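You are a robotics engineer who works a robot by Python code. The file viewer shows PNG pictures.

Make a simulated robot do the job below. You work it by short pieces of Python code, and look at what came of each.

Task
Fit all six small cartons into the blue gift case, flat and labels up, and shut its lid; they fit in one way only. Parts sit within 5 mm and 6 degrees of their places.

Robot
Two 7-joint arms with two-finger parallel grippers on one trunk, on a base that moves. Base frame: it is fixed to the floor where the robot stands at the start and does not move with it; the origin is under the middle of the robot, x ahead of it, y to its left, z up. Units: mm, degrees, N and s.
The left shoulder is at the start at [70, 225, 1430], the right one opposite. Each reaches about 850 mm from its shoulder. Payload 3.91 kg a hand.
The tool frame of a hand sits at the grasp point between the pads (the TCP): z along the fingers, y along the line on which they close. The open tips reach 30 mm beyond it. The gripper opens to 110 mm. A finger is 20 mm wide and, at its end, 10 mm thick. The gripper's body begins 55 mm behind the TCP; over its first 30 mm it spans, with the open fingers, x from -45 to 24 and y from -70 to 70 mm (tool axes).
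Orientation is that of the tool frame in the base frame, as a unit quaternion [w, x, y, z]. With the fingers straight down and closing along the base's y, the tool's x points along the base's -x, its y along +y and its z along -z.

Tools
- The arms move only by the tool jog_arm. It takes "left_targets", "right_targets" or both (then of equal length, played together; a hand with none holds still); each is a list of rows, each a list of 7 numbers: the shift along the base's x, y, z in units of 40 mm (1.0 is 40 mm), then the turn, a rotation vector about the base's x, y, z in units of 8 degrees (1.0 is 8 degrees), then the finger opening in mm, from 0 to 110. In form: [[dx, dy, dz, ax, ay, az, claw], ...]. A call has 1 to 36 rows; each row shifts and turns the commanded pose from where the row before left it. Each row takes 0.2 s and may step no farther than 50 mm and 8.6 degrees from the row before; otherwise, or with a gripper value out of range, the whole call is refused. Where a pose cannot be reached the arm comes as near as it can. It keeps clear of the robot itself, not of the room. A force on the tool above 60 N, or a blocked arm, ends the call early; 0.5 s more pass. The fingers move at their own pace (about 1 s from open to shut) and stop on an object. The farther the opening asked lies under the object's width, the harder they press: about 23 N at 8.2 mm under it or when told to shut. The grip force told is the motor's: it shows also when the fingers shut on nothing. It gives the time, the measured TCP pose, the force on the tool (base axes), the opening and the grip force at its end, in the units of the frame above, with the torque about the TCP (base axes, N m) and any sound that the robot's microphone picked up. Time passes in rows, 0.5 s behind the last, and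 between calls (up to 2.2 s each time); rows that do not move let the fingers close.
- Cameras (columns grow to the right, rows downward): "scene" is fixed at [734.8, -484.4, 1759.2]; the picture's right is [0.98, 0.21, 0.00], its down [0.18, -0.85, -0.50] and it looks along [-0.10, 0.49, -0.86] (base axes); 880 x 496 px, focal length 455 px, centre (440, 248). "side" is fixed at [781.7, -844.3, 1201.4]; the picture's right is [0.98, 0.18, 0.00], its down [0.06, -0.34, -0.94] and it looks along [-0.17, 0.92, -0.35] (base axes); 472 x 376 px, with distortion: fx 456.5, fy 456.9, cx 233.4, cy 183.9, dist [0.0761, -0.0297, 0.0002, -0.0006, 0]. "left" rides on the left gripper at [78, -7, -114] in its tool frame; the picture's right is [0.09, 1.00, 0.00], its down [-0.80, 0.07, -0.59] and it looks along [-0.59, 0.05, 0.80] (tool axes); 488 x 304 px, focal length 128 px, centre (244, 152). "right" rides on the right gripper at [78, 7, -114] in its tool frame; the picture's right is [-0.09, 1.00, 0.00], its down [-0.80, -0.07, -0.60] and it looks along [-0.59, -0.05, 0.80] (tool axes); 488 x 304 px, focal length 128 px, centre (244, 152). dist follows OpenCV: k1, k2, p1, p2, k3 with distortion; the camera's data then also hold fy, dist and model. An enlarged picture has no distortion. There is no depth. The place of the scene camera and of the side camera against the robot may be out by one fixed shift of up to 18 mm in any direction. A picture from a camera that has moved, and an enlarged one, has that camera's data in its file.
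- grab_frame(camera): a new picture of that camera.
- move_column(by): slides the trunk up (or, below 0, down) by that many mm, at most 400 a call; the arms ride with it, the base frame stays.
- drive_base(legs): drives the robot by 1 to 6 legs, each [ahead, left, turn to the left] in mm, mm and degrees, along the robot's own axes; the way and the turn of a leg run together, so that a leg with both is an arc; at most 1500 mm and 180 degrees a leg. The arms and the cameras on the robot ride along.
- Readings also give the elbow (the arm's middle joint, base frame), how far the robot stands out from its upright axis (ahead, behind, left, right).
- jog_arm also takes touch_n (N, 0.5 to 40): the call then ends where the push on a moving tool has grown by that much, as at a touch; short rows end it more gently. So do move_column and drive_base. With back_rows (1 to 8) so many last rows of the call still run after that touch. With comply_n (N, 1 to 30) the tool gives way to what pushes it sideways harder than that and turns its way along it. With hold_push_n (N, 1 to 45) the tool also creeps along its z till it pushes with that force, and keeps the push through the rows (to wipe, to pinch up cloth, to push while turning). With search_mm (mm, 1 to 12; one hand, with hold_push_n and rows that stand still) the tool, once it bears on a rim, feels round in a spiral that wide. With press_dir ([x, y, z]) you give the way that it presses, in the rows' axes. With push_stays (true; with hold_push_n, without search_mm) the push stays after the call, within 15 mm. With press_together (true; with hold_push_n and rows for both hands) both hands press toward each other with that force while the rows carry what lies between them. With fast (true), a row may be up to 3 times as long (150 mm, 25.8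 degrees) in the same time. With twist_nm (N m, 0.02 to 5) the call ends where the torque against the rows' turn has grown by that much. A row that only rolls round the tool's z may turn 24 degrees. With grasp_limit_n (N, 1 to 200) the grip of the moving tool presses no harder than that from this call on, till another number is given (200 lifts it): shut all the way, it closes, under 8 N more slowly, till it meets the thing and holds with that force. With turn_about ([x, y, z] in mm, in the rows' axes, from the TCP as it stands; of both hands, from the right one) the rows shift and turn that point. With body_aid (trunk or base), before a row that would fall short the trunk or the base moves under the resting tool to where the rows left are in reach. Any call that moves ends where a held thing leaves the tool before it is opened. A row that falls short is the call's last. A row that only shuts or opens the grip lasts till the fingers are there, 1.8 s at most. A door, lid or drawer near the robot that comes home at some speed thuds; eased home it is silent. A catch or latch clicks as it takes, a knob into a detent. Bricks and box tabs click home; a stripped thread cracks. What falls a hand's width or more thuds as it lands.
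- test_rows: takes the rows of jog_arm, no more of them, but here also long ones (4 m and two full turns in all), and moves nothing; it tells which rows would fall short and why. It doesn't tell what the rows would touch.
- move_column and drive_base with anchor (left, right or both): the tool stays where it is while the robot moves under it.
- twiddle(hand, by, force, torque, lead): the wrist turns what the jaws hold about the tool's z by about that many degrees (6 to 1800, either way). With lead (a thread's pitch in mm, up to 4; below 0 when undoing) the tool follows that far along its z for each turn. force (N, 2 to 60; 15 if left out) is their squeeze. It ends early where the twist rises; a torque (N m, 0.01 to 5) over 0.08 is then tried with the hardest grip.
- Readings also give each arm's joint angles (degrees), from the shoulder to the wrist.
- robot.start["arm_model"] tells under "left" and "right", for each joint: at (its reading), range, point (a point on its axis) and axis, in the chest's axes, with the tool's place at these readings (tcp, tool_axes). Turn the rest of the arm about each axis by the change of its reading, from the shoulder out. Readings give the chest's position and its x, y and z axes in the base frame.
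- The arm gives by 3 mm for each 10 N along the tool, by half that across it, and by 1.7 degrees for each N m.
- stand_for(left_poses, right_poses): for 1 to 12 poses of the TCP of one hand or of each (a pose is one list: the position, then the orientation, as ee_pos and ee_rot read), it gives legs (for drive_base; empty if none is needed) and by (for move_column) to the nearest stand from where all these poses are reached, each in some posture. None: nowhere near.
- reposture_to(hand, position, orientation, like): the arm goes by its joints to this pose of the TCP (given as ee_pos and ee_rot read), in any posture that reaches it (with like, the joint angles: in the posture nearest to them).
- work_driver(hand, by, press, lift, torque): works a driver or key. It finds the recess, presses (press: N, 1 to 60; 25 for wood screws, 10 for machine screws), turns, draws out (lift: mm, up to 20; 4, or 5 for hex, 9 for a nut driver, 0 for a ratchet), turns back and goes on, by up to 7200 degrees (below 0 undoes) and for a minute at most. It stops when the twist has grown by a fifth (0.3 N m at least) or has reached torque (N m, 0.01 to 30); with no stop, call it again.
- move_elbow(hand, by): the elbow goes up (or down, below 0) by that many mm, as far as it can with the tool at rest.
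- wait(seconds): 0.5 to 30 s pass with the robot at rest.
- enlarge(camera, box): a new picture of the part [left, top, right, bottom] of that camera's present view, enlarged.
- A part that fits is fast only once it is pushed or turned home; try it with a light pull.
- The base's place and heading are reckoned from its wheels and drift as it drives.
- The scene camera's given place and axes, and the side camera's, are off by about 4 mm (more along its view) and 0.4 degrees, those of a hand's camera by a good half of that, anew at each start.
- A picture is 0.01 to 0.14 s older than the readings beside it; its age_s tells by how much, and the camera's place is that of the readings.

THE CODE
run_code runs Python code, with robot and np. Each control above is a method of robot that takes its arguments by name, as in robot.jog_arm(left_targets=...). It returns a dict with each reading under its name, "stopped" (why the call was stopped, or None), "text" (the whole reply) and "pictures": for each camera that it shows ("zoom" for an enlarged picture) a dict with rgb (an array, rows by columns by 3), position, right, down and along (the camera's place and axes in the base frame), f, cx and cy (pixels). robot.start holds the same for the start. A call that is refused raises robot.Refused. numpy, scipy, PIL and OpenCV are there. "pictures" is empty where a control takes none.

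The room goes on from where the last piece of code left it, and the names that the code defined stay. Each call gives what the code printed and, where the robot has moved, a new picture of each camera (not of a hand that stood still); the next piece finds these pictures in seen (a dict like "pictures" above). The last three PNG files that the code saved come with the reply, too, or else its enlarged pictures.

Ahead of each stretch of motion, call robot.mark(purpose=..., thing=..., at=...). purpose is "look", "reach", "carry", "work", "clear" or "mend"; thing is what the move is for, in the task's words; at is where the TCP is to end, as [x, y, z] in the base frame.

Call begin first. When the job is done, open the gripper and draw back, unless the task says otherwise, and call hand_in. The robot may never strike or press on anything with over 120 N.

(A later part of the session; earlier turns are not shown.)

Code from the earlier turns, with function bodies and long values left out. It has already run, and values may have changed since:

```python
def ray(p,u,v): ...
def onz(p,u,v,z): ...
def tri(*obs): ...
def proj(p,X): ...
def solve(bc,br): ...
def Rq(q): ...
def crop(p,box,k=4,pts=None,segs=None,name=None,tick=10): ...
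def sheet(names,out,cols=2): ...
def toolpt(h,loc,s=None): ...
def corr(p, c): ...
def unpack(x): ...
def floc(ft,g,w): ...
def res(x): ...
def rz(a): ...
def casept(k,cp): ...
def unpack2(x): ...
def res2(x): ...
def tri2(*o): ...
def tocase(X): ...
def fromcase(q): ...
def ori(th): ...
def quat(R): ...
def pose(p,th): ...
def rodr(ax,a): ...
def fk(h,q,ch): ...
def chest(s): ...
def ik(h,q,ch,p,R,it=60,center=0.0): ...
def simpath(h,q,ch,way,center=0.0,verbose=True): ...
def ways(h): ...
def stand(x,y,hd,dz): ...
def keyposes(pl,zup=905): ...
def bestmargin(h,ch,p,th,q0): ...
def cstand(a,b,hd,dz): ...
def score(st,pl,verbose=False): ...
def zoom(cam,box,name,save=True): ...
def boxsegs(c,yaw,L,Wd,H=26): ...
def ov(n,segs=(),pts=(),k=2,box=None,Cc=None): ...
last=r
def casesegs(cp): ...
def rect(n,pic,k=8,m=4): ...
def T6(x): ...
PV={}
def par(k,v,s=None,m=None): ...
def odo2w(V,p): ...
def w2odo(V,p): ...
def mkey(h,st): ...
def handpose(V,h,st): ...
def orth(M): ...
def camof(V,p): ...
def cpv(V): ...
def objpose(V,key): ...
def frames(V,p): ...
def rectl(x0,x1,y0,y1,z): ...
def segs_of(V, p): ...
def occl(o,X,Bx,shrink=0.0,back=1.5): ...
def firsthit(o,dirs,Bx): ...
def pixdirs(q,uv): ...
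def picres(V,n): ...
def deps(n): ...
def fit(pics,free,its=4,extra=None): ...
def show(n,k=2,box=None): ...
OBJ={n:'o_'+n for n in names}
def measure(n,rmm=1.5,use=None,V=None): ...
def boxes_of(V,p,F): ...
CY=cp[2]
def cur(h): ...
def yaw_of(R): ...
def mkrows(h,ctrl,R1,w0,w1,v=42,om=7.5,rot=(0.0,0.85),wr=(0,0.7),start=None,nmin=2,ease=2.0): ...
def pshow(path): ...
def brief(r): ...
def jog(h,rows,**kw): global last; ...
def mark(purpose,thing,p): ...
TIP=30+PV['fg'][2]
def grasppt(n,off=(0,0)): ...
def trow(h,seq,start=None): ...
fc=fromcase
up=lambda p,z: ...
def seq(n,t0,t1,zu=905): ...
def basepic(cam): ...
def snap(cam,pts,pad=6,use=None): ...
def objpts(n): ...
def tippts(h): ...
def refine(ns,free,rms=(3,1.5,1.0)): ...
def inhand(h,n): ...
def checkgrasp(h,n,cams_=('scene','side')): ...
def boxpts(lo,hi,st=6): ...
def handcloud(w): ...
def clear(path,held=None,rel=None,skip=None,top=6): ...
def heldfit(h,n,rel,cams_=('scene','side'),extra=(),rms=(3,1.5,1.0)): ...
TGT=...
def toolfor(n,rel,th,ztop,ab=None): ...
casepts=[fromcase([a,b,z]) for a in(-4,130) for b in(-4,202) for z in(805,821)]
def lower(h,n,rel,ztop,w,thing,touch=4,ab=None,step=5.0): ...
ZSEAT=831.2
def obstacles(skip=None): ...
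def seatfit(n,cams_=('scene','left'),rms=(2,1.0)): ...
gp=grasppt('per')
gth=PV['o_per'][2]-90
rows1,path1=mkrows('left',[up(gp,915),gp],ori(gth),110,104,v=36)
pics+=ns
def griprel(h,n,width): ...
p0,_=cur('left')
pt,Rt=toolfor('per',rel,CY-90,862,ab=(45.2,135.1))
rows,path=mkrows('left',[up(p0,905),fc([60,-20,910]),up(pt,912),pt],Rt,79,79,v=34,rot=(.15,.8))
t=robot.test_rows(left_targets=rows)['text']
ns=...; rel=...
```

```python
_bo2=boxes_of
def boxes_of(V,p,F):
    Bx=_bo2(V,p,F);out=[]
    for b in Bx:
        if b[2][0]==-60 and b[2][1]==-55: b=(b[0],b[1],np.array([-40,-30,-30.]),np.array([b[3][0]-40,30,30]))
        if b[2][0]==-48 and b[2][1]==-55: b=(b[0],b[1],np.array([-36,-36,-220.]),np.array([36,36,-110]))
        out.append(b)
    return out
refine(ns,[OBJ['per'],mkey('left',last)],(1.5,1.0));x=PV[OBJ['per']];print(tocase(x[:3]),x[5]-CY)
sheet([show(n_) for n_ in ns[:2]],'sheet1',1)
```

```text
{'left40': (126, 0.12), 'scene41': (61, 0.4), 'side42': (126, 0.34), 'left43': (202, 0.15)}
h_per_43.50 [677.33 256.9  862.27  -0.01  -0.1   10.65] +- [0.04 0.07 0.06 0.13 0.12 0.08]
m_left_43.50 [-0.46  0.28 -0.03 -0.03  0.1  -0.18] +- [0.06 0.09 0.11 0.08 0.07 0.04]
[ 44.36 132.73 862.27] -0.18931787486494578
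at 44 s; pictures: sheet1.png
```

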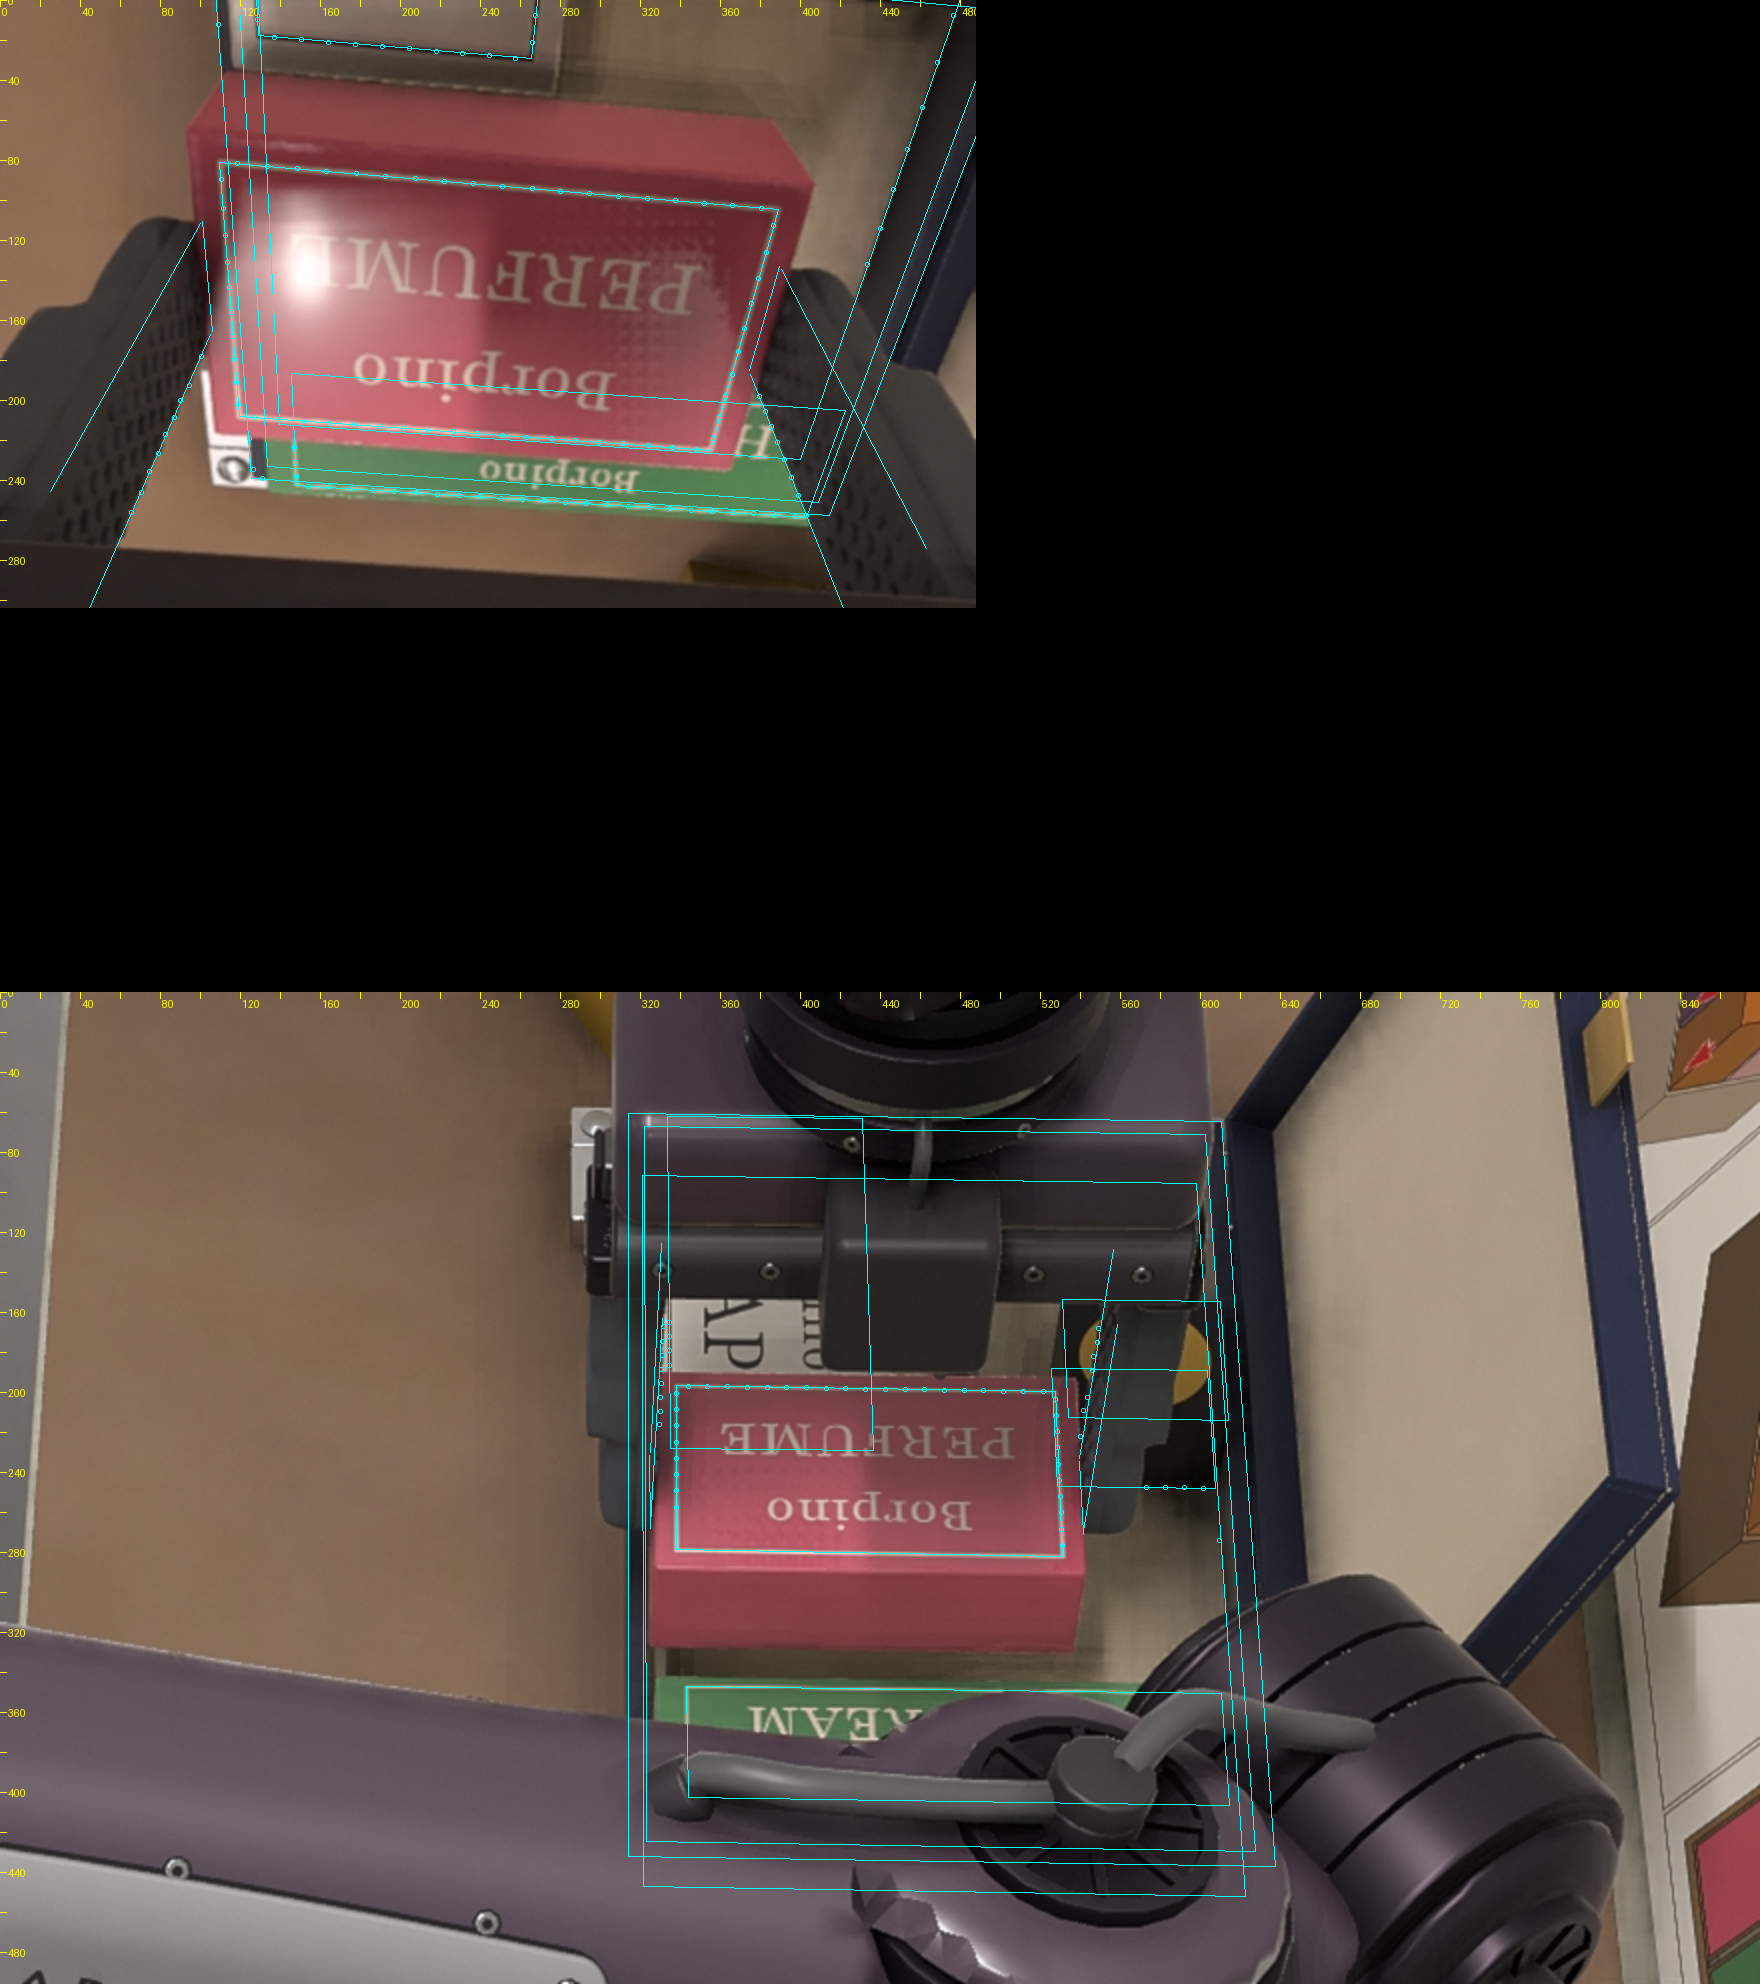

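```python
def nudge(h,n,ztop,w,thing,ab=None,zend=None):
    x=PV[OBJ[n]];tg=fromcase([*(ab or TGT[n]),ztop]);d=tg-x[:3];dy=-((x[5]-CY+45)%90-45)
    p,R=cur(h);d=d-(rz(dy)@(x[:3]-p)-(x[:3]-p));print('move',d,dy)
    mark('carry',thing,p+d-[0,0,ztop-(zend or ZSEAT)])
    return jog(h,[[float(a) for a in [d[0]/40,d[1]/40,d[2]/40,0,0,dy/8,w]]])
TGT['per']=(45.2,135.1)
nudge('left','per',859.3,79,'perfume carton')
ns,rel=heldfit('left','per',rel,extra=[('left',casepts)],rms=(2,1))
```

```text
move [ 1.27 -2.17 -2.97] 0.18931787486494756
t 44.0 stopped: None
left case [ 45.59 136.26 880.3 ] yaw -79.1 F [-0.4, -0.3, -1.4] M [-0.01, 0.03, -0.01] w 88.2 20.8 q [12.3, -4.4, -37.5, 69.8, -25.8, -80.9, -34.8] elbow [-245.  -61. 1143.]
right case [103.6  354.19 849.1 ] yaw 68.1 F [-0.6, 0.3, 0.4] M [-0.04, 0.02, 0.01] w 88.5 0.2 q [1.5, 8.3, 4.7, 76.5, -35.4, -75.8, -19.8] elbow [-233.  401. 1133.]
left joints allow a turn about the tool's z of: [250.0, -60.0]
{'left44': (122, 0.12), 'scene45': (52, 0.17), 'side46': (133, 0.32), 'left47': (188, 0.13)}
h_per_44.00 [679.   254.37 859.15  -0.03  -0.24  10.74] +- [0.04 0.06 0.06 0.13 0.12 0.08]
m_left_44.00 [-0.07  0.36  1.1  -0.08  0.02 -0.13] +- [0.06 0.08 0.11 0.09 0.07 0.04]
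per top centre (case) [ 45.52 135.53 859.15] yaw-case -0.10 tilt [-0.03 -0.24] | in tool [ 0.47 -0.11 22.24] depth 7.51 tcp [ 45.59 135.9  881.4 ]
at 44 s; pictures: scene, left, side
```

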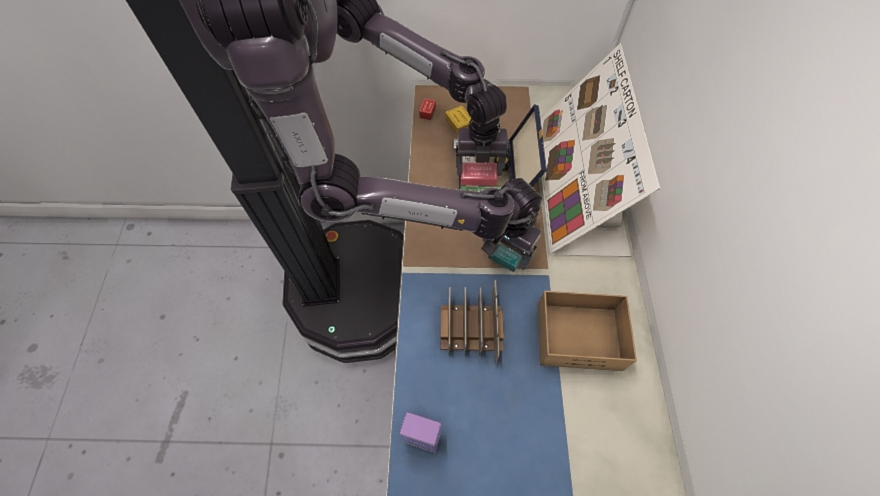

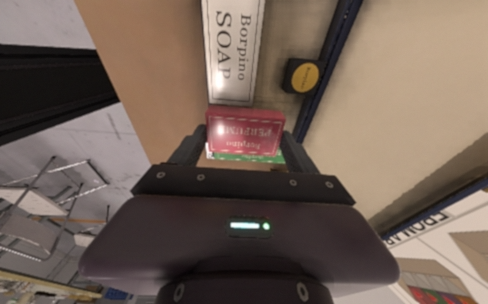

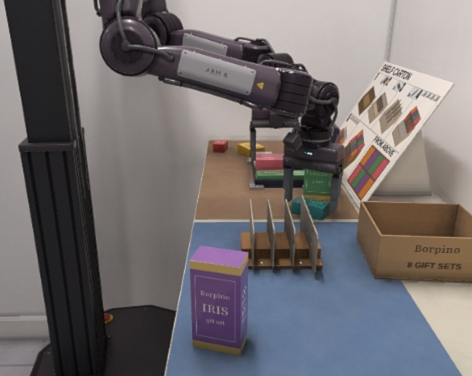

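```python
lower('left','per',rel,ZSEAT,79,'perfume carton',ab=(45.3,135.3))
ns,rel=heldfit('left','per',rel,extra=[('left',casepts)],rms=(2,1))
```

```text
move [ -0.26   0.18 -27.95] 0.09682241039739381
t 46.3 stopped: stopped in row 7 (left hand): the force on the tool changed by as much as was asked; the commanded pose now lies on the row's line, as far along as the tool got
left case [ 44.89 136.23 853.1 ] yaw -79.1 F [0.1, -0.7, 1.2] M [0.01, 0.06, -0.02] w 88.2 20.6 q [14.2, -4.3, -39.9, 63.5, -23.9, -75.7, -34.9] elbow [-237.  -63. 1146.]
right case [103.4  354.15 849.1 ] yaw 68.1 F [-0.1, 0.3, 0.8] M [-0.01, 0.02, -0.01] w 88.5 0.2 q [1.5, 8.3, 4.7, 76.5, -35.3, -75.8, -19.8] elbow [-233.  401. 1133.]
left joints allow a turn about the tool's z of: [250.0, -40.0]
stopped in row 7 (left hand): the force on the tool changed by as much as was asked; the commanded pose now lies on the row's line, as far along as the tool got
{'left48': (125, 0.15), 'scene49': (33, 0.51), 'side50': (160, 0.26), 'left51': (175, 0.13)}
h_per_46.30 [678.65 254.37 831.43   0.2   -0.11  10.75] +- [0.04 0.05 0.06 0.13 0.14 0.09]
m_left_46.30 [ 0.39  0.41  0.5   0.06  0.15 -0.15] +- [0.05 0.06 0.1  0.09 0.09 0.04]
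per top centre (case) [ 45.18 135.46 831.43] yaw-case -0.08 tilt [ 0.2  -0.11] | in tool [ 0.5  -0.13 22.17] depth 7.58 tcp [ 45.34 135.9  853.6 ]
at 46 s; pictures: scene, left, side
```

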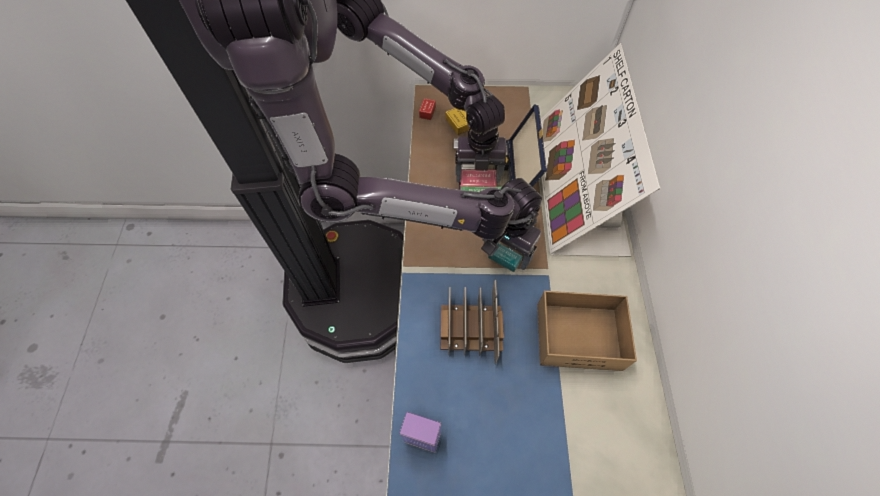

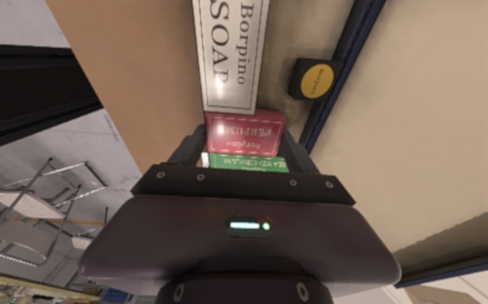

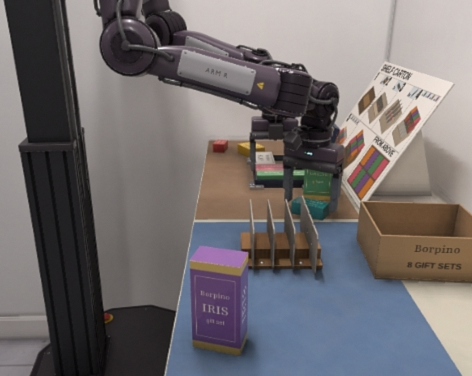

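```python
gp=grasppt('can',(11.5,0));gth=PV['o_can'][2]-180;p0,_=cur('left')
rows,path=mkrows('left',[p0+[0,0,55],up(gp,905),gp],ori(gth),98,70,v=38,rot=(.2,.8),wr=(.25,.75))
t=robot.test_rows(left_targets=rows)['text'];print(t);clear(path);pshow(path)
if t.startswith('every'):
    mark('clear','perfume carton',p0);jog('left',[[0,0,0,0,0,0,98]])
    mark('reach','candle carton',gp);jog('left',rows)
    ns=checkgrasp('left','can');pics+=ns;ns=seatfit('per')
```

```text
every row is in reach
clearance [((4.9, 0.5), ('hand', 'per')), ((8.5, 0.5), ('hand', 'wallF')), ((8.8, 9), ('hand', 'can')), ((17.5, 0.5), ('hand', 'hand')), ((18.0, 10), ('hand', 'table')), ((18.3, 1), ('hand', 'soap'))]
[ 45 136 854] -79 98 | [ 45 135 865] -79 98 | [ 41 119 887] -79 98 | [ 34  87 901] -77 98 | [ 26  52 906] -71 91 | [ 18  18 907] -64 83 | [ 11 -15 904] -57 75 | [  3 -50 897] -51 70 | [ -4 -80 879] -50 70 | [ -7 -91 857] -50 70 | [ -7 -92 849] -50 70 | 
t 47.0 stopped: None
left case [ 45.28 137.93 853.4 ] yaw -79.3 F [0.4, 0.1, 1.0] M [-0.02, -0.01, -0.02] w 98.3 0.0 q [14.3, -4.5, -39.9, 63.4, -23.9, -75.8, -34.9] elbow [-234.  -62. 1144.]
right case [103.5  354.17 849.2 ] yaw 68.1 F [0.4, 0.2, 0.4] M [0.04, -0.01, -0.01] w 88.5 0.1 q [1.5, 8.3, 4.7, 76.5, -35.4, -75.8, -19.8] elbow [-233.  401. 1133.]
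left joints allow a turn about the tool's z of: [250.0, -40.0]
t 50.1 stopped: None
left case [ -7.13 -90.24 848.3 ] yaw -49.7 F [0.2, -0.8, 0.2] M [-0.01, 0.0, 0.04] w 70.1 0.1 q [-7.0, 7.4, -7.5, 86.5, -27.6, -76.7, -32.9] elbow [-348. -119. 1129.]
right case [103.3  353.63 849.4 ] yaw 68.1 F [0.4, -0.4, 0.4] M [0.02, -0.01, 0.02] w 88.5 0.1 q [1.5, 8.3, 4.7, 76.4, -35.3, -75.8, -19.8] elbow [-232.  405. 1136.]
left joints allow a turn about the tool's z of: [260.0, -140.0]
{'left52': (76, 0.12), 'scene53': (184, 0.11), 'side54': (236, 0.16)}
m_left_50.10 [-0.29  0.69  0.57 -0.11 -0.04  0.04] +- [0.06 0.07 0.16 0.11 0.11 0.07]
carton top in tool [-11.18   0.37  21.65] depth 8.10 tool yaw -49.50 tilt [0.18 0.2 ] tcp case [ -7.28 -90.97 848.87]
{'scene55': (147, 0.07), 'left56': (4, 0.08)}
seat_per_50.10 [678.91 253.66 831.2   -0.01  -0.03  10.68] +- [0.29 1.27 1.52 0.99 0.86 0.72]
m_left_50.10 [-0.04  0.04 -0.05  0.    0.    0.  ] +- [0.79 0.75 0.68 0.15 0.15 0.15]
per seated: top centre (case) [ 45.31 136.21 831.2 ] yaw-case -0.15 tilt [-0.01 -0.03]
at 50 s; pictures: scene, left, side
```

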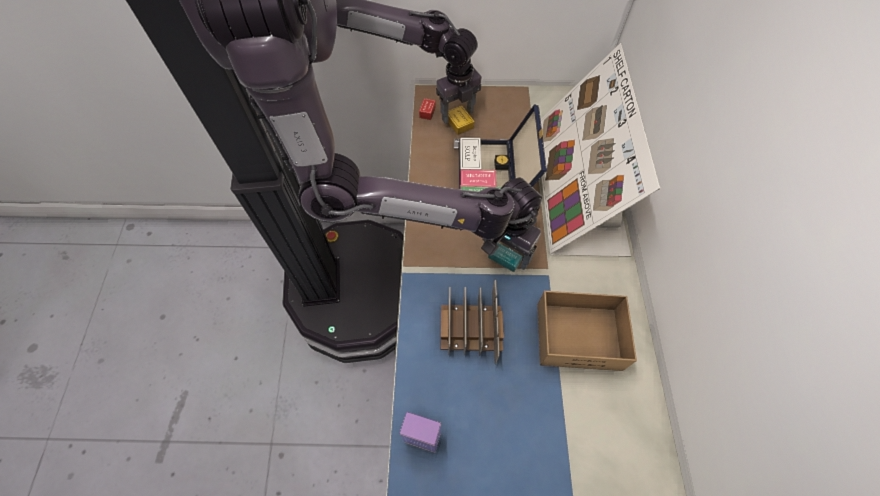

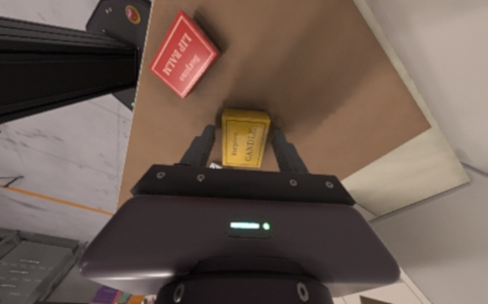

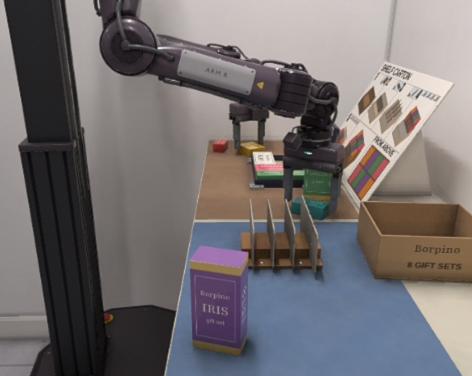

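```python
TGT['can']=(89.7,27.6)
rel=griprel('left','can',52);p0,_=cur('left')
pt,Rt=toolfor('can',rel,CY,861.5)
rows,path=mkrows('left',[up(p0,900),up(pt,910),pt],Rt,43,43,v=30,rot=(.15,.8))
t=robot.test_rows(left_targets=rows+[[0,0,-.78,0,0,0,43]])['text'];print(t);clear(path+[(pt-[0,0,30.3],Rt,43)],'can',rel,top=9);pshow(path)
if t.startswith('every'):
    mark('reach','candle carton',p0);r=jog('left',[[0,0,0,0,0,0,43]])
    if 49<r['left_gripper_width']<54:
        mark('carry','candle carton',pt-[0,0,30]);jog('left',rows)
        ns,rel=heldfit('left','can',rel,extra=[('left',casepts)])
```

```text
every row is in reach
clearance [((1.6, 13.5), ('load', 'wallL')), ((1.6, 14), ('hand', 'wallL')), ((1.7, 13.5), ('load', 'block')), ((1.9, 14), ('load', 'wallB')), ((2.1, 14), ('load', 'soap')), ((2.3, 14), ('hand', 'block')), ((4.2, 14), ('load', 'table')), ((5.7, 13.5), ('load', 'lid')), ((16.5, 14), ('hand', 'soap'))]
[ -7 -90 848] -50 43 | [ -7 -90 857] -50 43 | [ -3 -84 877] -49 43 | [  5 -73 890] -42 43 | [ 12 -64 897] -35 43 | [ 19 -54 901] -28 43 | [ 26 -45 903] -21 43 | [ 32 -36 904] -14 43 | [ 39 -27 905] -7 43 | [ 47 -16 906] 0 43 | [ 56  -4 905] 7 43 | [ 70  16 901] 11 43 | [ 79  27 889] 11 43 | [ 79  28 883] 11 43 | 
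t 51.1 stopped: None
left case [ -7.52 -90.31 847.5 ] yaw -49.7 F [-0.1, -0.2, 0.0] M [-0.01, 0.01, -0.02] w 52.1 21.2 q [-7.0, 7.4, -7.6, 86.4, -27.5, -76.7, -32.9] elbow [-348. -119. 1129.]
right case [103.32 353.53 849.4 ] yaw 68.1 F [-0.1, 0.1, -0.6] M [0.01, -0.01, -0.01] w 88.5 0.1 q [1.5, 8.3, 4.7, 76.4, -35.3, -75.8, -19.8] elbow [-232.  405. 1136.]
left joints allow a turn about the tool's z of: [260.0, -140.0]
t 54.7 stopped: None
left case [ 79.53  25.94 883.1 ] yaw 10.6 F [-0.4, -0.2, -0.7] M [-0.01, -0.01, 0.03] w 52.1 20.4 q [8.0, -3.9, -23.6, 74.3, 4.9, -83.4, 10.9] elbow [-265.  -64. 1139.]
right case [103.52 354.07 849.2 ] yaw 68.1 F [-0.8, 0.3, 0.6] M [0.01, 0.0, 0.0] w 88.5 0.1 q [1.5, 8.3, 4.7, 76.5, -35.4, -75.8, -19.8] elbow [-233.  401. 1136.]
left joints allow a turn about the tool's z of: [330.0, -50.0]
{'left57': (74, 0.11), 'scene58': (173, 0.1), 'side59': (155, 0.28), 'left60': (274, 0.14)}
h_can_54.70 [ 702.01  369.61  862.17    0.17   -0.3  -169.35] +- [0.04 0.07 0.1  0.19 0.14 0.08]
m_left_54.70 [-0.42 -0.92  0.11  0.   -0.01 -0.02] +- [0.07 0.09 0.12 0.06 0.06 0.02]
can top centre (case) [ 89.79  26.66 862.17] yaw-case -0.19 tilt [ 0.17 -0.3 ] | in tool [-10.96   0.03  20.98] depth 8.77 tcp [ 78.95  26.77 883.21]
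at 55 s; pictures: scene, left, side
```

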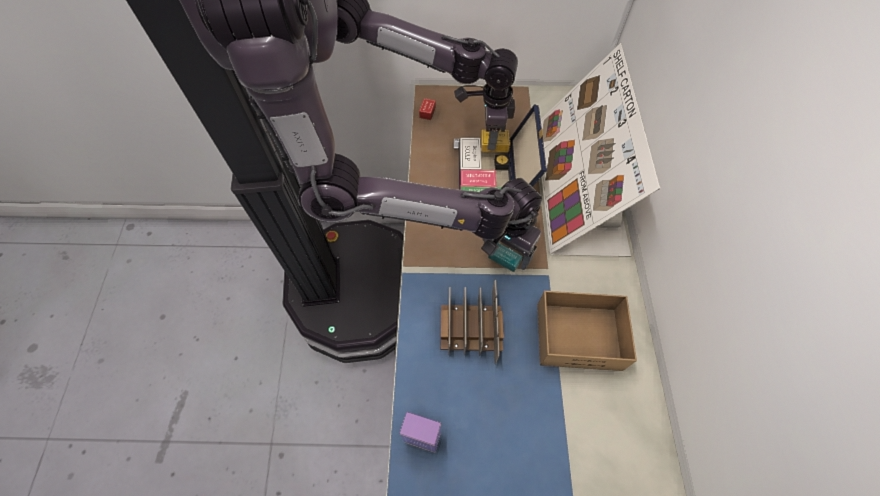

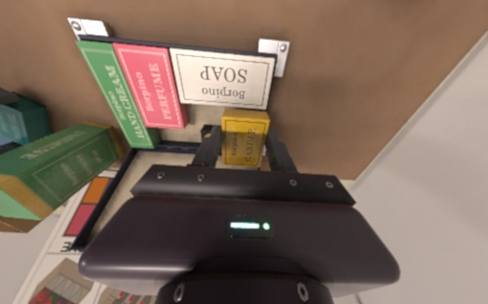

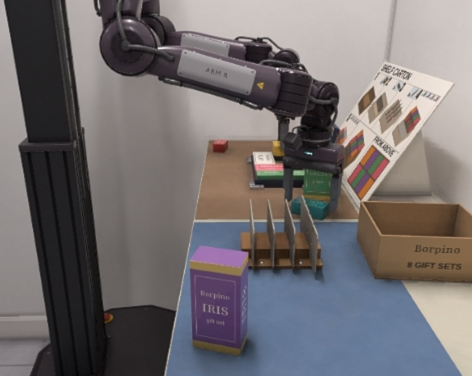

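```python
lower('left','can',rel,ZSEAT,43,'candle carton',ab=(89.6,27.5))
ns,rel=heldfit('left','can',rel,extra=[('left',casepts)],rms=(2,1))
```

```text
move [ -0.03  -0.89 -30.97] 0.18874918993381584
t 56.8 stopped: None
left case [ 78.39  27.15 852.2 ] yaw 11.0 F [0.9, -1.4, -1.3] M [-0.01, 0.02, -0.02] w 52.1 21.3 q [9.2, -4.8, -23.2, 67.6, 4.8, -78.1, 11.2] elbow [-259.  -61. 1138.]
right case [103.52 354.07 849.2 ] yaw 68.1 F [-0.5, -0.5, 0.2] M [0.01, 0.0, 0.01] w 88.5 0.1 q [1.4, 8.3, 4.7, 76.5, -35.4, -75.8, -19.8] elbow [-233.  401. 1136.]
left joints allow a turn about the tool's z of: [330.0, -30.0]
{'left61': (88, 0.12), 'scene62': (160, 0.08), 'side63': (149, 0.41), 'left64': (287, 0.11)}
h_can_56.80 [ 701.63  368.87  831.34    0.12   -0.26 -168.89] +- [0.05 0.06 0.14 0.29 0.19 0.09]
m_left_56.80 [ 0.11 -0.38  0.25 -0.08  0.01  0.  ] +- [0.05 0.06 0.12 0.06 0.06 0.02]
can top centre (case) [ 89.28  27.33 831.34] yaw-case 0.27 tilt [ 0.12 -0.26] | in tool [-11.02   0.04  21.02] depth 8.73 tcp [ 78.42  27.54 852.45]
at 57 s; pictures: scene, left, side
```

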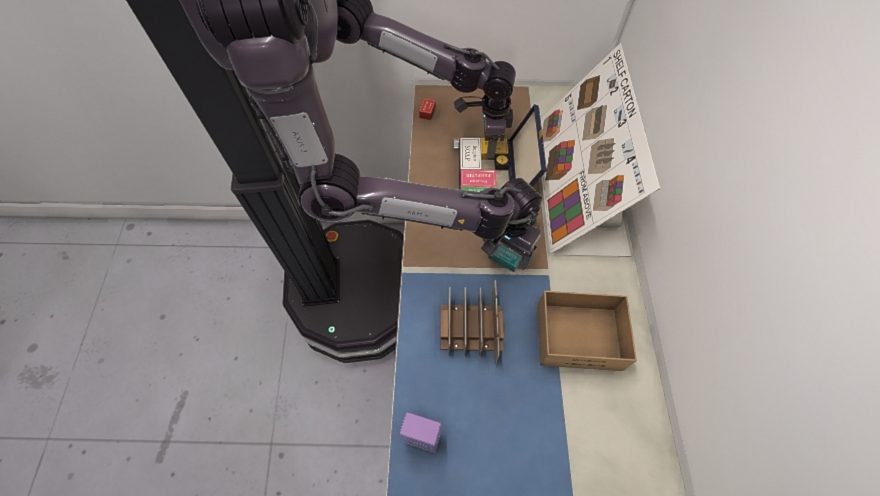

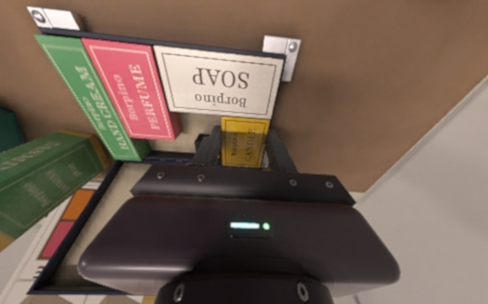

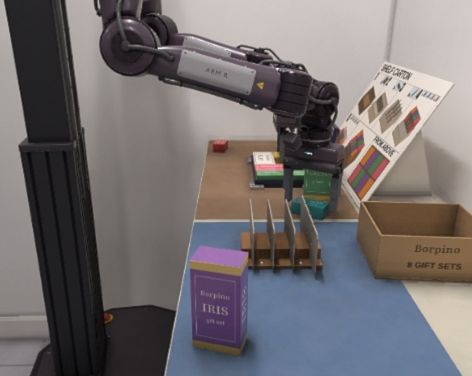

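```python
gp=grasppt('lip')+[0,0,2.2];gth=PV['o_lip'][2]-90;p0,_=cur('left')
rows,path=mkrows('left',[p0+[0,0,55],up(gp,905),gp],ori(gth),62,70,v=38,rot=(.2,.8),wr=(.25,.75))
t=robot.test_rows(left_targets=rows)['text'];print(t);clear(path);pshow(path)
o=simpath('left',last['left_joint angles'],chest(last),[(str(i),P,yaw_of(R)) for i,(P,R,w) in enumerate(path)],verbose=False);print('elbow b',[int(tocase(a[3][3])[1]) for a in o])
if t.startswith('every') and min(tocase(a[3][3])[1] for a in o)>-150:
    mark('clear','candle carton',p0);jog('left',[[0,0,0,0,0,0,62]])
    mark('reach','lip balm carton',gp);jog('left',rows)
    ns=checkgrasp('left','lip');pics+=ns;ns=seatfit('can',('scene','side'))
```

```text
every row is in reach
clearance [((3.5, 0.5), ('hand', 'block')), ((4.5, 1), ('hand', 'can')), ((7.2, 0.5), ('hand', 'wallL')), ((8.8, 9.5), ('hand', 'lip')), ((14.9, 1), ('hand', 'soap')), ((20.2, 10), ('hand', 'table'))]
[ 78  28 852] 11 62 | [ 77  27 863] 11 62 | [ 67  17 886] 11 62 | [ 43  -4 900] 10 62 | [ 17 -26 905] 8 64 | [-10 -49 906] 4 66 | [-36 -72 904] 1 69 | [-62 -95 897] -2 70 | [ -84 -115  880] -2 70 | [ -92 -122  859] -2 70 | [ -93 -122  851] -2 70 | 
elbow b [-57, -58, -65, -75, -81, -84, -83, -78, -73, -75, -76]
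t 57.6 stopped: None
left case [ 78.41  27.05 852.2 ] yaw 11.0 F [-0.1, 0.3, -0.8] M [-0.02, -0.02, -0.02] w 62.0 0.0 q [9.0, -4.6, -23.4, 67.9, 4.9, -77.7, 11.3] elbow [-257.  -62. 1140.]
right case [103.42 354.06 849.1 ] yaw 68.1 F [0.7, 0.0, 0.5] M [0.04, -0.01, 0.0] w 88.5 0.0 q [1.5, 8.3, 4.7, 76.5, -35.4, -75.8, -19.8] elbow [-233.  401. 1136.]
left joints allow a turn about the tool's z of: [330.0, -30.0]
t 60.8 stopped: None
left case [ -92.24 -121.87  850.5 ] yaw -2.2 F [-0.5, -0.2, -0.2] M [-0.03, -0.04, 0.03] w 70.1 0.0 q [-24.5, 1.9, 1.5, 100.2, -9.8, -75.2, -12.0] elbow [-435.  -79. 1150.]
right case [103.3  353.63 849.4 ] yaw 68.1 F [0.6, -0.4, 0.3] M [0.03, -0.02, 0.01] w 88.5 0.2 q [1.6, 8.3, 4.7, 76.2, -35.3, -75.8, -19.8] elbow [-234.  401. 1137.]
left joints allow a turn about the tool's z of: [260.0, -70.0]
{'left65': (62, 0.17), 'scene66': (51, 0.1), 'side67': (71, 0.12)}
m_left_60.80 [-0.23 -0.18  0.53  0.02  0.04 -0.03] +- [0.08 0.07 0.14 0.13 0.13 0.1 ]
carton top in tool [ 0.61  0.32 23.82] depth 5.93 tool yaw -2.06 tilt [ 0.18 -0.1 ] tcp case [ -92.5  -121.73  851.03]
{'scene68': (160, 0.07), 'side69': (159, 0.33)}
seat_can_60.80 [ 701.75  368.37  831.24    0.05    0.06 -168.92] +- [0.05 0.26 0.26 0.18 0.26 0.18]
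can seated: top centre (case) [ 89.3   27.84 831.24] yaw-case 0.25 tilt [0.05 0.06]
at 61 s; pictures: scene, left, side
```

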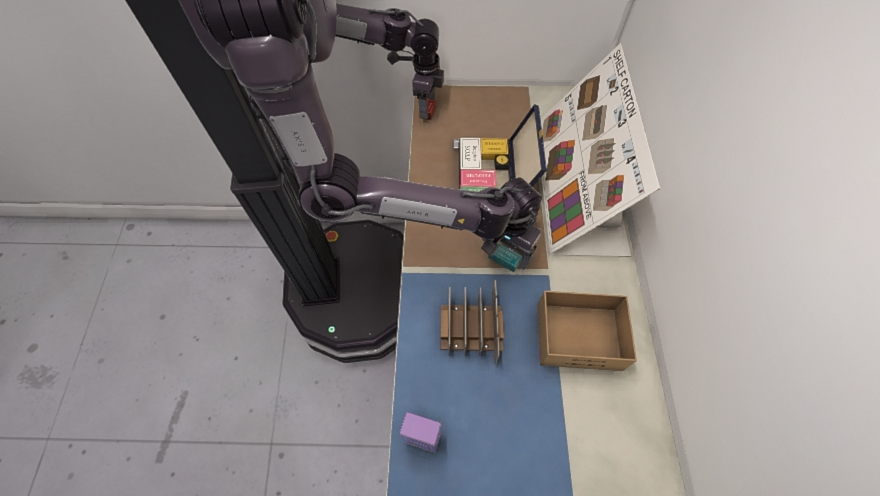

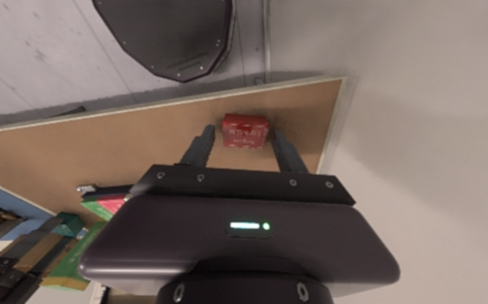

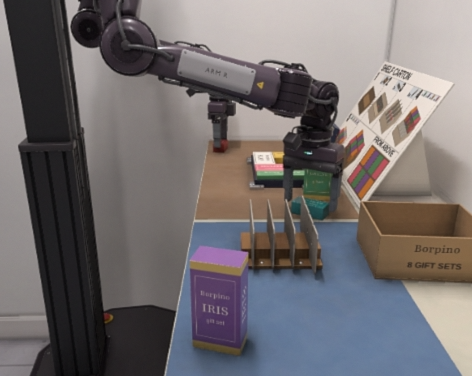

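```python
xs={n:tocase(PV[OBJ[n]][:3]) for n in('hand','soap','per','can')};print(xs)
TGT['bath']=((xs['per'][0]+44+126.5)/2,(88.9+xs['hand'][1]-17)/2);print(TGT['bath'])
ns=checkgrasp('right','bath')
rel=griprel('right','bath',70);p0,_=cur('right')
pt,Rt=toolfor('bath',rel,CY,861.5)
rows,path=mkrows('right',[up(p0,895),fc([15,330,905]),fc([25,175,910]),up(pt,912),pt],Rt,61,61,v=32,rot=(.15,.8))
zrel=ZSEAT+0.8+(TIP-rel[1][2])
t=robot.test_rows(right_targets=rows+[[0,0,-.6,0,0,0,61]])['text'];print(t);clear(path+[(pt-[0,0,861.5-zrel],Rt,61)],'bath',rel,top=12);pshow(path)
```

```text
{'hand': array([ 63.97, 179.93, 831.27]), 'soap': array([ 26.61,  54.26, 831.24]), 'per': array([ 45.31, 136.21, 831.2 ]), 'can': array([ 89.3 ,  27.84, 831.24])}
(np.float64(107.90421514243329), np.float64(125.91459554463432))
{'right70': (65, 0.15), 'scene71': (49, 0.08), 'side72': (41, 0.37)}
m_right_60.80 [-0.19  0.55  0.85  0.   -0.   -0.11] +- [0.07 0.09 0.14 0.13 0.12 0.09]
carton top in tool [-0.01 -0.75 23.03] depth 6.71 tool yaw 68.18 tilt [ 0.16 -0.03] tcp case [103.22 353.05 850.25]
every row is in reach
clearance [((0.7, 16), ('hand', 'hand')), ((1.5, 15.5), ('load', 'per')), ((1.7, 16), ('load', 'wallB')), ((1.8, 16), ('load', 'hand')), ((2.1, 15.5), ('load', 'block')), ((4.0, 16), ('hand', 'block')), ((5.0, 0.5), ('load', 'table')), ((5.5, 16), ('load', 'lid')), ((8.7, 16), ('hand', 'per')), ((12.2, 16), ('hand', 'lid')), ((13.9, 16), ('hand', 'wallB')), ((23.1, 15), ('hand', 'tab'))]
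[103 353 850] 68 61 | [103 353 860] 68 61 | [ 95 351 881] 68 61 | [ 71 345 898] 67 61 | [ 44 334 902] 61 61 | [ 27 313 904] 54 61 | [ 21 289 906] 47 61 | [ 20 266 907] 40 61 | [ 21 243 908] 33 61 | [ 24 219 909] 26 61 | [ 32 193 909] 19 61 | [ 47 167 910] 13 61 | [ 70 148 911] 11 61 | [ 96 133 906] 11 61 | [107 126 891] 11 61 | [108 126 885] 11 61 |
at 61 s; pictures: scene, side
```

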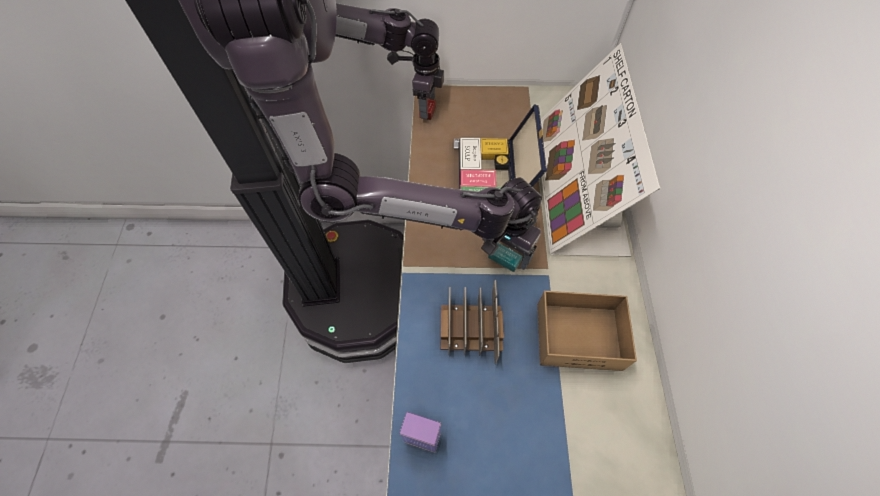

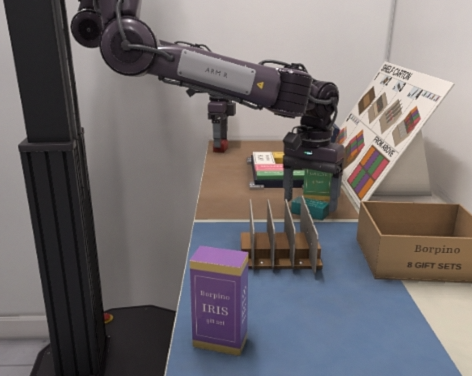

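```python
mark('reach','bath oil carton',p0);r=jog('right',[[0,0,0,0,0,0,61]])
if 67<r['right_gripper_width']<72:
    mark('carry','bath oil carton',pt-[0,0,861.5-zrel]);jog('right',rows)
    ns,rel=heldfit('right','bath',rel,extra=[('right',casepts)])
```

```text
t 61.8 stopped: None
left case [ -92.03 -121.93  850.4 ] yaw -2.2 F [0.3, 0.4, 0.6] M [0.0, 0.02, -0.01] w 70.1 0.0 q [-24.5, 1.9, 1.5, 100.2, -9.8, -75.2, -12.0] elbow [-435.  -79. 1150.]
right case [103.3  353.63 849.8 ] yaw 68.1 F [-1.3, -0.6, -0.2] M [-0.03, 0.0, -0.01] w 69.8 20.0 q [1.7, 8.2, 4.7, 76.3, -35.4, -75.9, -19.8] elbow [-234.  401. 1137.]
right joints allow a turn about the tool's z of: [160.0, -260.0]
t 65.8 stopped: None
left case [ -91.46 -122.23  850.8 ] yaw -2.2 F [-0.4, 0.3, -0.3] M [0.01, -0.01, 0.01] w 70.1 0.2 q [-24.5, 1.9, 1.5, 100.2, -9.8, -75.2, -12.0] elbow [-435.  -79. 1150.]
right case [109.51 127.05 885.4 ] yaw 10.8 F [0.7, 0.0, -0.6] M [0.0, 0.04, -0.02] w 69.8 20.3 q [11.8, -4.8, -23.7, 69.9, -1.9, -82.4, 34.0] elbow [-191.  317. 1142.]
right joints allow a turn about the tool's z of: [40.0, -350.0]
{'right73': (87, 0.16), 'scene74': (223, 0.1), 'side75': (174, 0.31), 'right76': (275, 0.15)}
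h_bath_65.80 [739.34 275.07 862.     0.07  -0.19 100.98] +- [0.06 0.07 0.09 0.22 0.17 0.12]
m_right_65.80 [-1.08  0.41 -0.24 -0.11 -0.06 -0.07] +- [0.07 0.08 0.08 0.05 0.06 0.02]
bath top centre (case) [108.68 126.54 862.  ] yaw-case 0.15 tilt [ 0.07 -0.19] | in tool [-0.04 -0.04 23.16] depth 6.59 tcp [108.53 126.44 885.16]
at 66 s; pictures: scene, right, side
```

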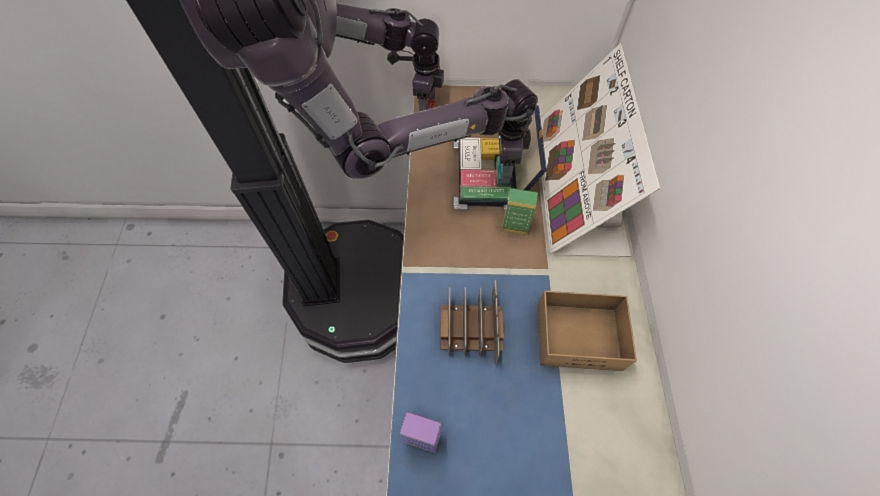

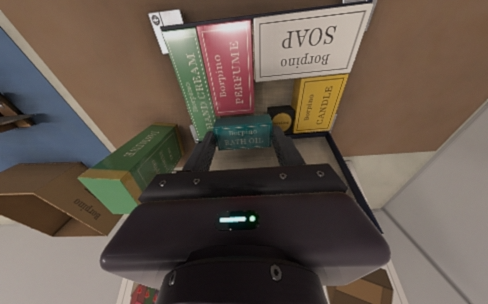

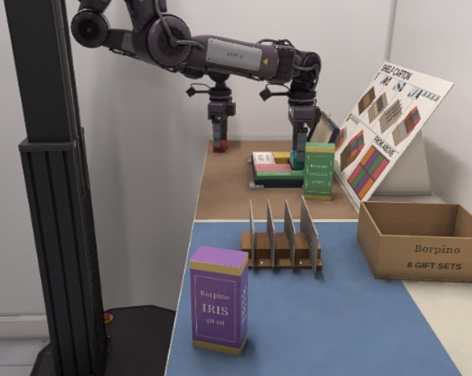

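```python
lower('right','bath',rel,838.6,61,'bath oil carton',ab=(107.7,125.9))
ns,rel=heldfit('right','bath',rel,extra=[('right',casepts)],rms=(2,1))
```

```text
move [ -1.08   0.44 -23.4 ] -0.14711224801027356
t 67.4 stopped: None
left case [ -91.36 -122.21  850.8 ] yaw -2.2 F [0.8, -0.7, -0.3] M [0.01, -0.02, 0.0] w 70.1 0.1 q [-24.5, 1.9, 1.5, 100.2, -9.8, -75.2, -12.0] elbow [-435.  -79. 1150.]
right case [108.47 125.02 861.3 ] yaw 10.8 F [-0.2, -0.3, -0.6] M [-0.01, 0.04, -0.05] w 69.8 20.0 q [12.8, -5.2, -24.0, 64.7, -1.5, -78.2, 34.1] elbow [-186.  316. 1143.]
right joints allow a turn about the tool's z of: [30.0, -350.0]
{'right77': (88, 0.12), 'scene78': (194, 0.14), 'side79': (171, 0.3), 'right80': (285, 0.12)}
h_bath_67.40 [738.08 275.73 837.98  -0.03  -0.14 100.98] +- [0.05 0.05 0.08 0.23 0.15 0.11]
m_right_67.40 [-0.98 -0.71 -0.05 -0.14 -0.07 -0.07] +- [0.05 0.06 0.08 0.05 0.07 0.02]
bath top centre (case) [107.57 125.66 837.98] yaw-case 0.14 tilt [-0.03 -0.14] | in tool [-0.1  -0.05 23.26] depth 6.48 tcp [107.37 125.54 861.25]
at 67 s; pictures: scene, right, side
```

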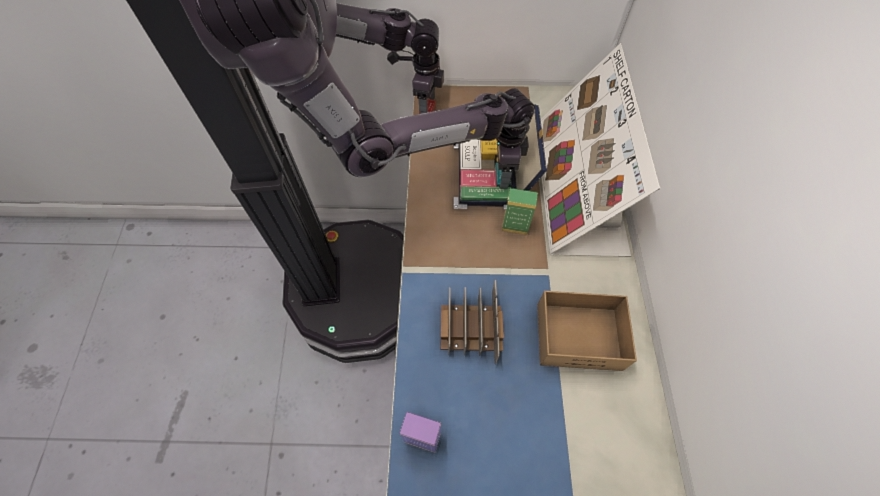

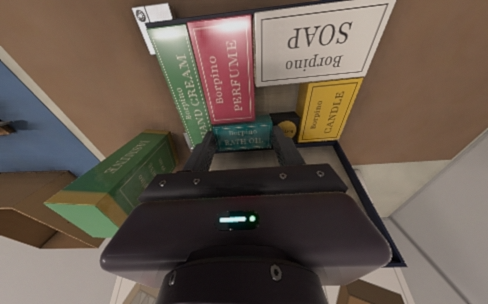

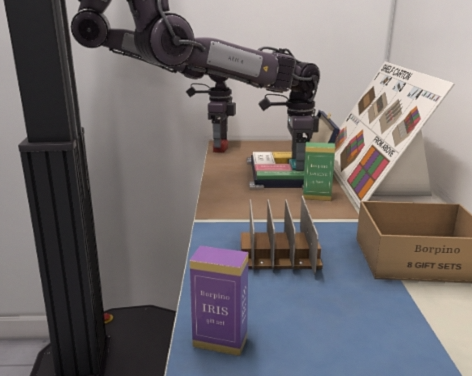

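```python
mark('clear','bath oil carton',cur('right')[0]);jog('right',[[0,0,0,0,0,0,76]])
ns=seatfit('bath',('right','scene','side'),rms=(3,1.5,1))
```

```text
t 68.1 stopped: None
left case [ -91.44 -122.33  850.7 ] yaw -2.2 F [-0.3, -0.2, 0.2] M [0.0, 0.03, -0.02] w 70.1 0.1 q [-24.5, 1.9, 1.5, 100.2, -9.8, -75.2, -12.0] elbow [-435.  -79. 1150.]
right case [108.5  124.82 861.2 ] yaw 10.8 F [-1.4, 0.0, 0.6] M [0.0, 0.0, -0.01] w 75.6 0.0 q [12.9, -5.2, -24.1, 64.5, -1.5, -78.2, 34.1] elbow [-188.  311. 1143.]
right joints allow a turn about the tool's z of: [30.0, -350.0]
{'right81': (285, 0.15), 'scene82': (201, 0.15), 'side83': (228, 0.29)}
seat_bath_68.10 [737.93 275.9  831.73  -0.13  -0.9  101.22] +- [0.07 0.1  0.16 0.57 0.26 0.18]
m_right_68.10 [-0.86 -0.75 -0.2  -0.05 -0.13 -0.07] +- [0.06 0.08 0.11 0.06 0.07 0.03]
bath seated: top centre (case) [107.46 125.46 831.73] yaw-case 0.38 tilt [-0.13 -0.9 ]
at 68 s; pictures: scene, right, side, 224_zoom.png, 225_zoom.png, 226_zoom.png
```

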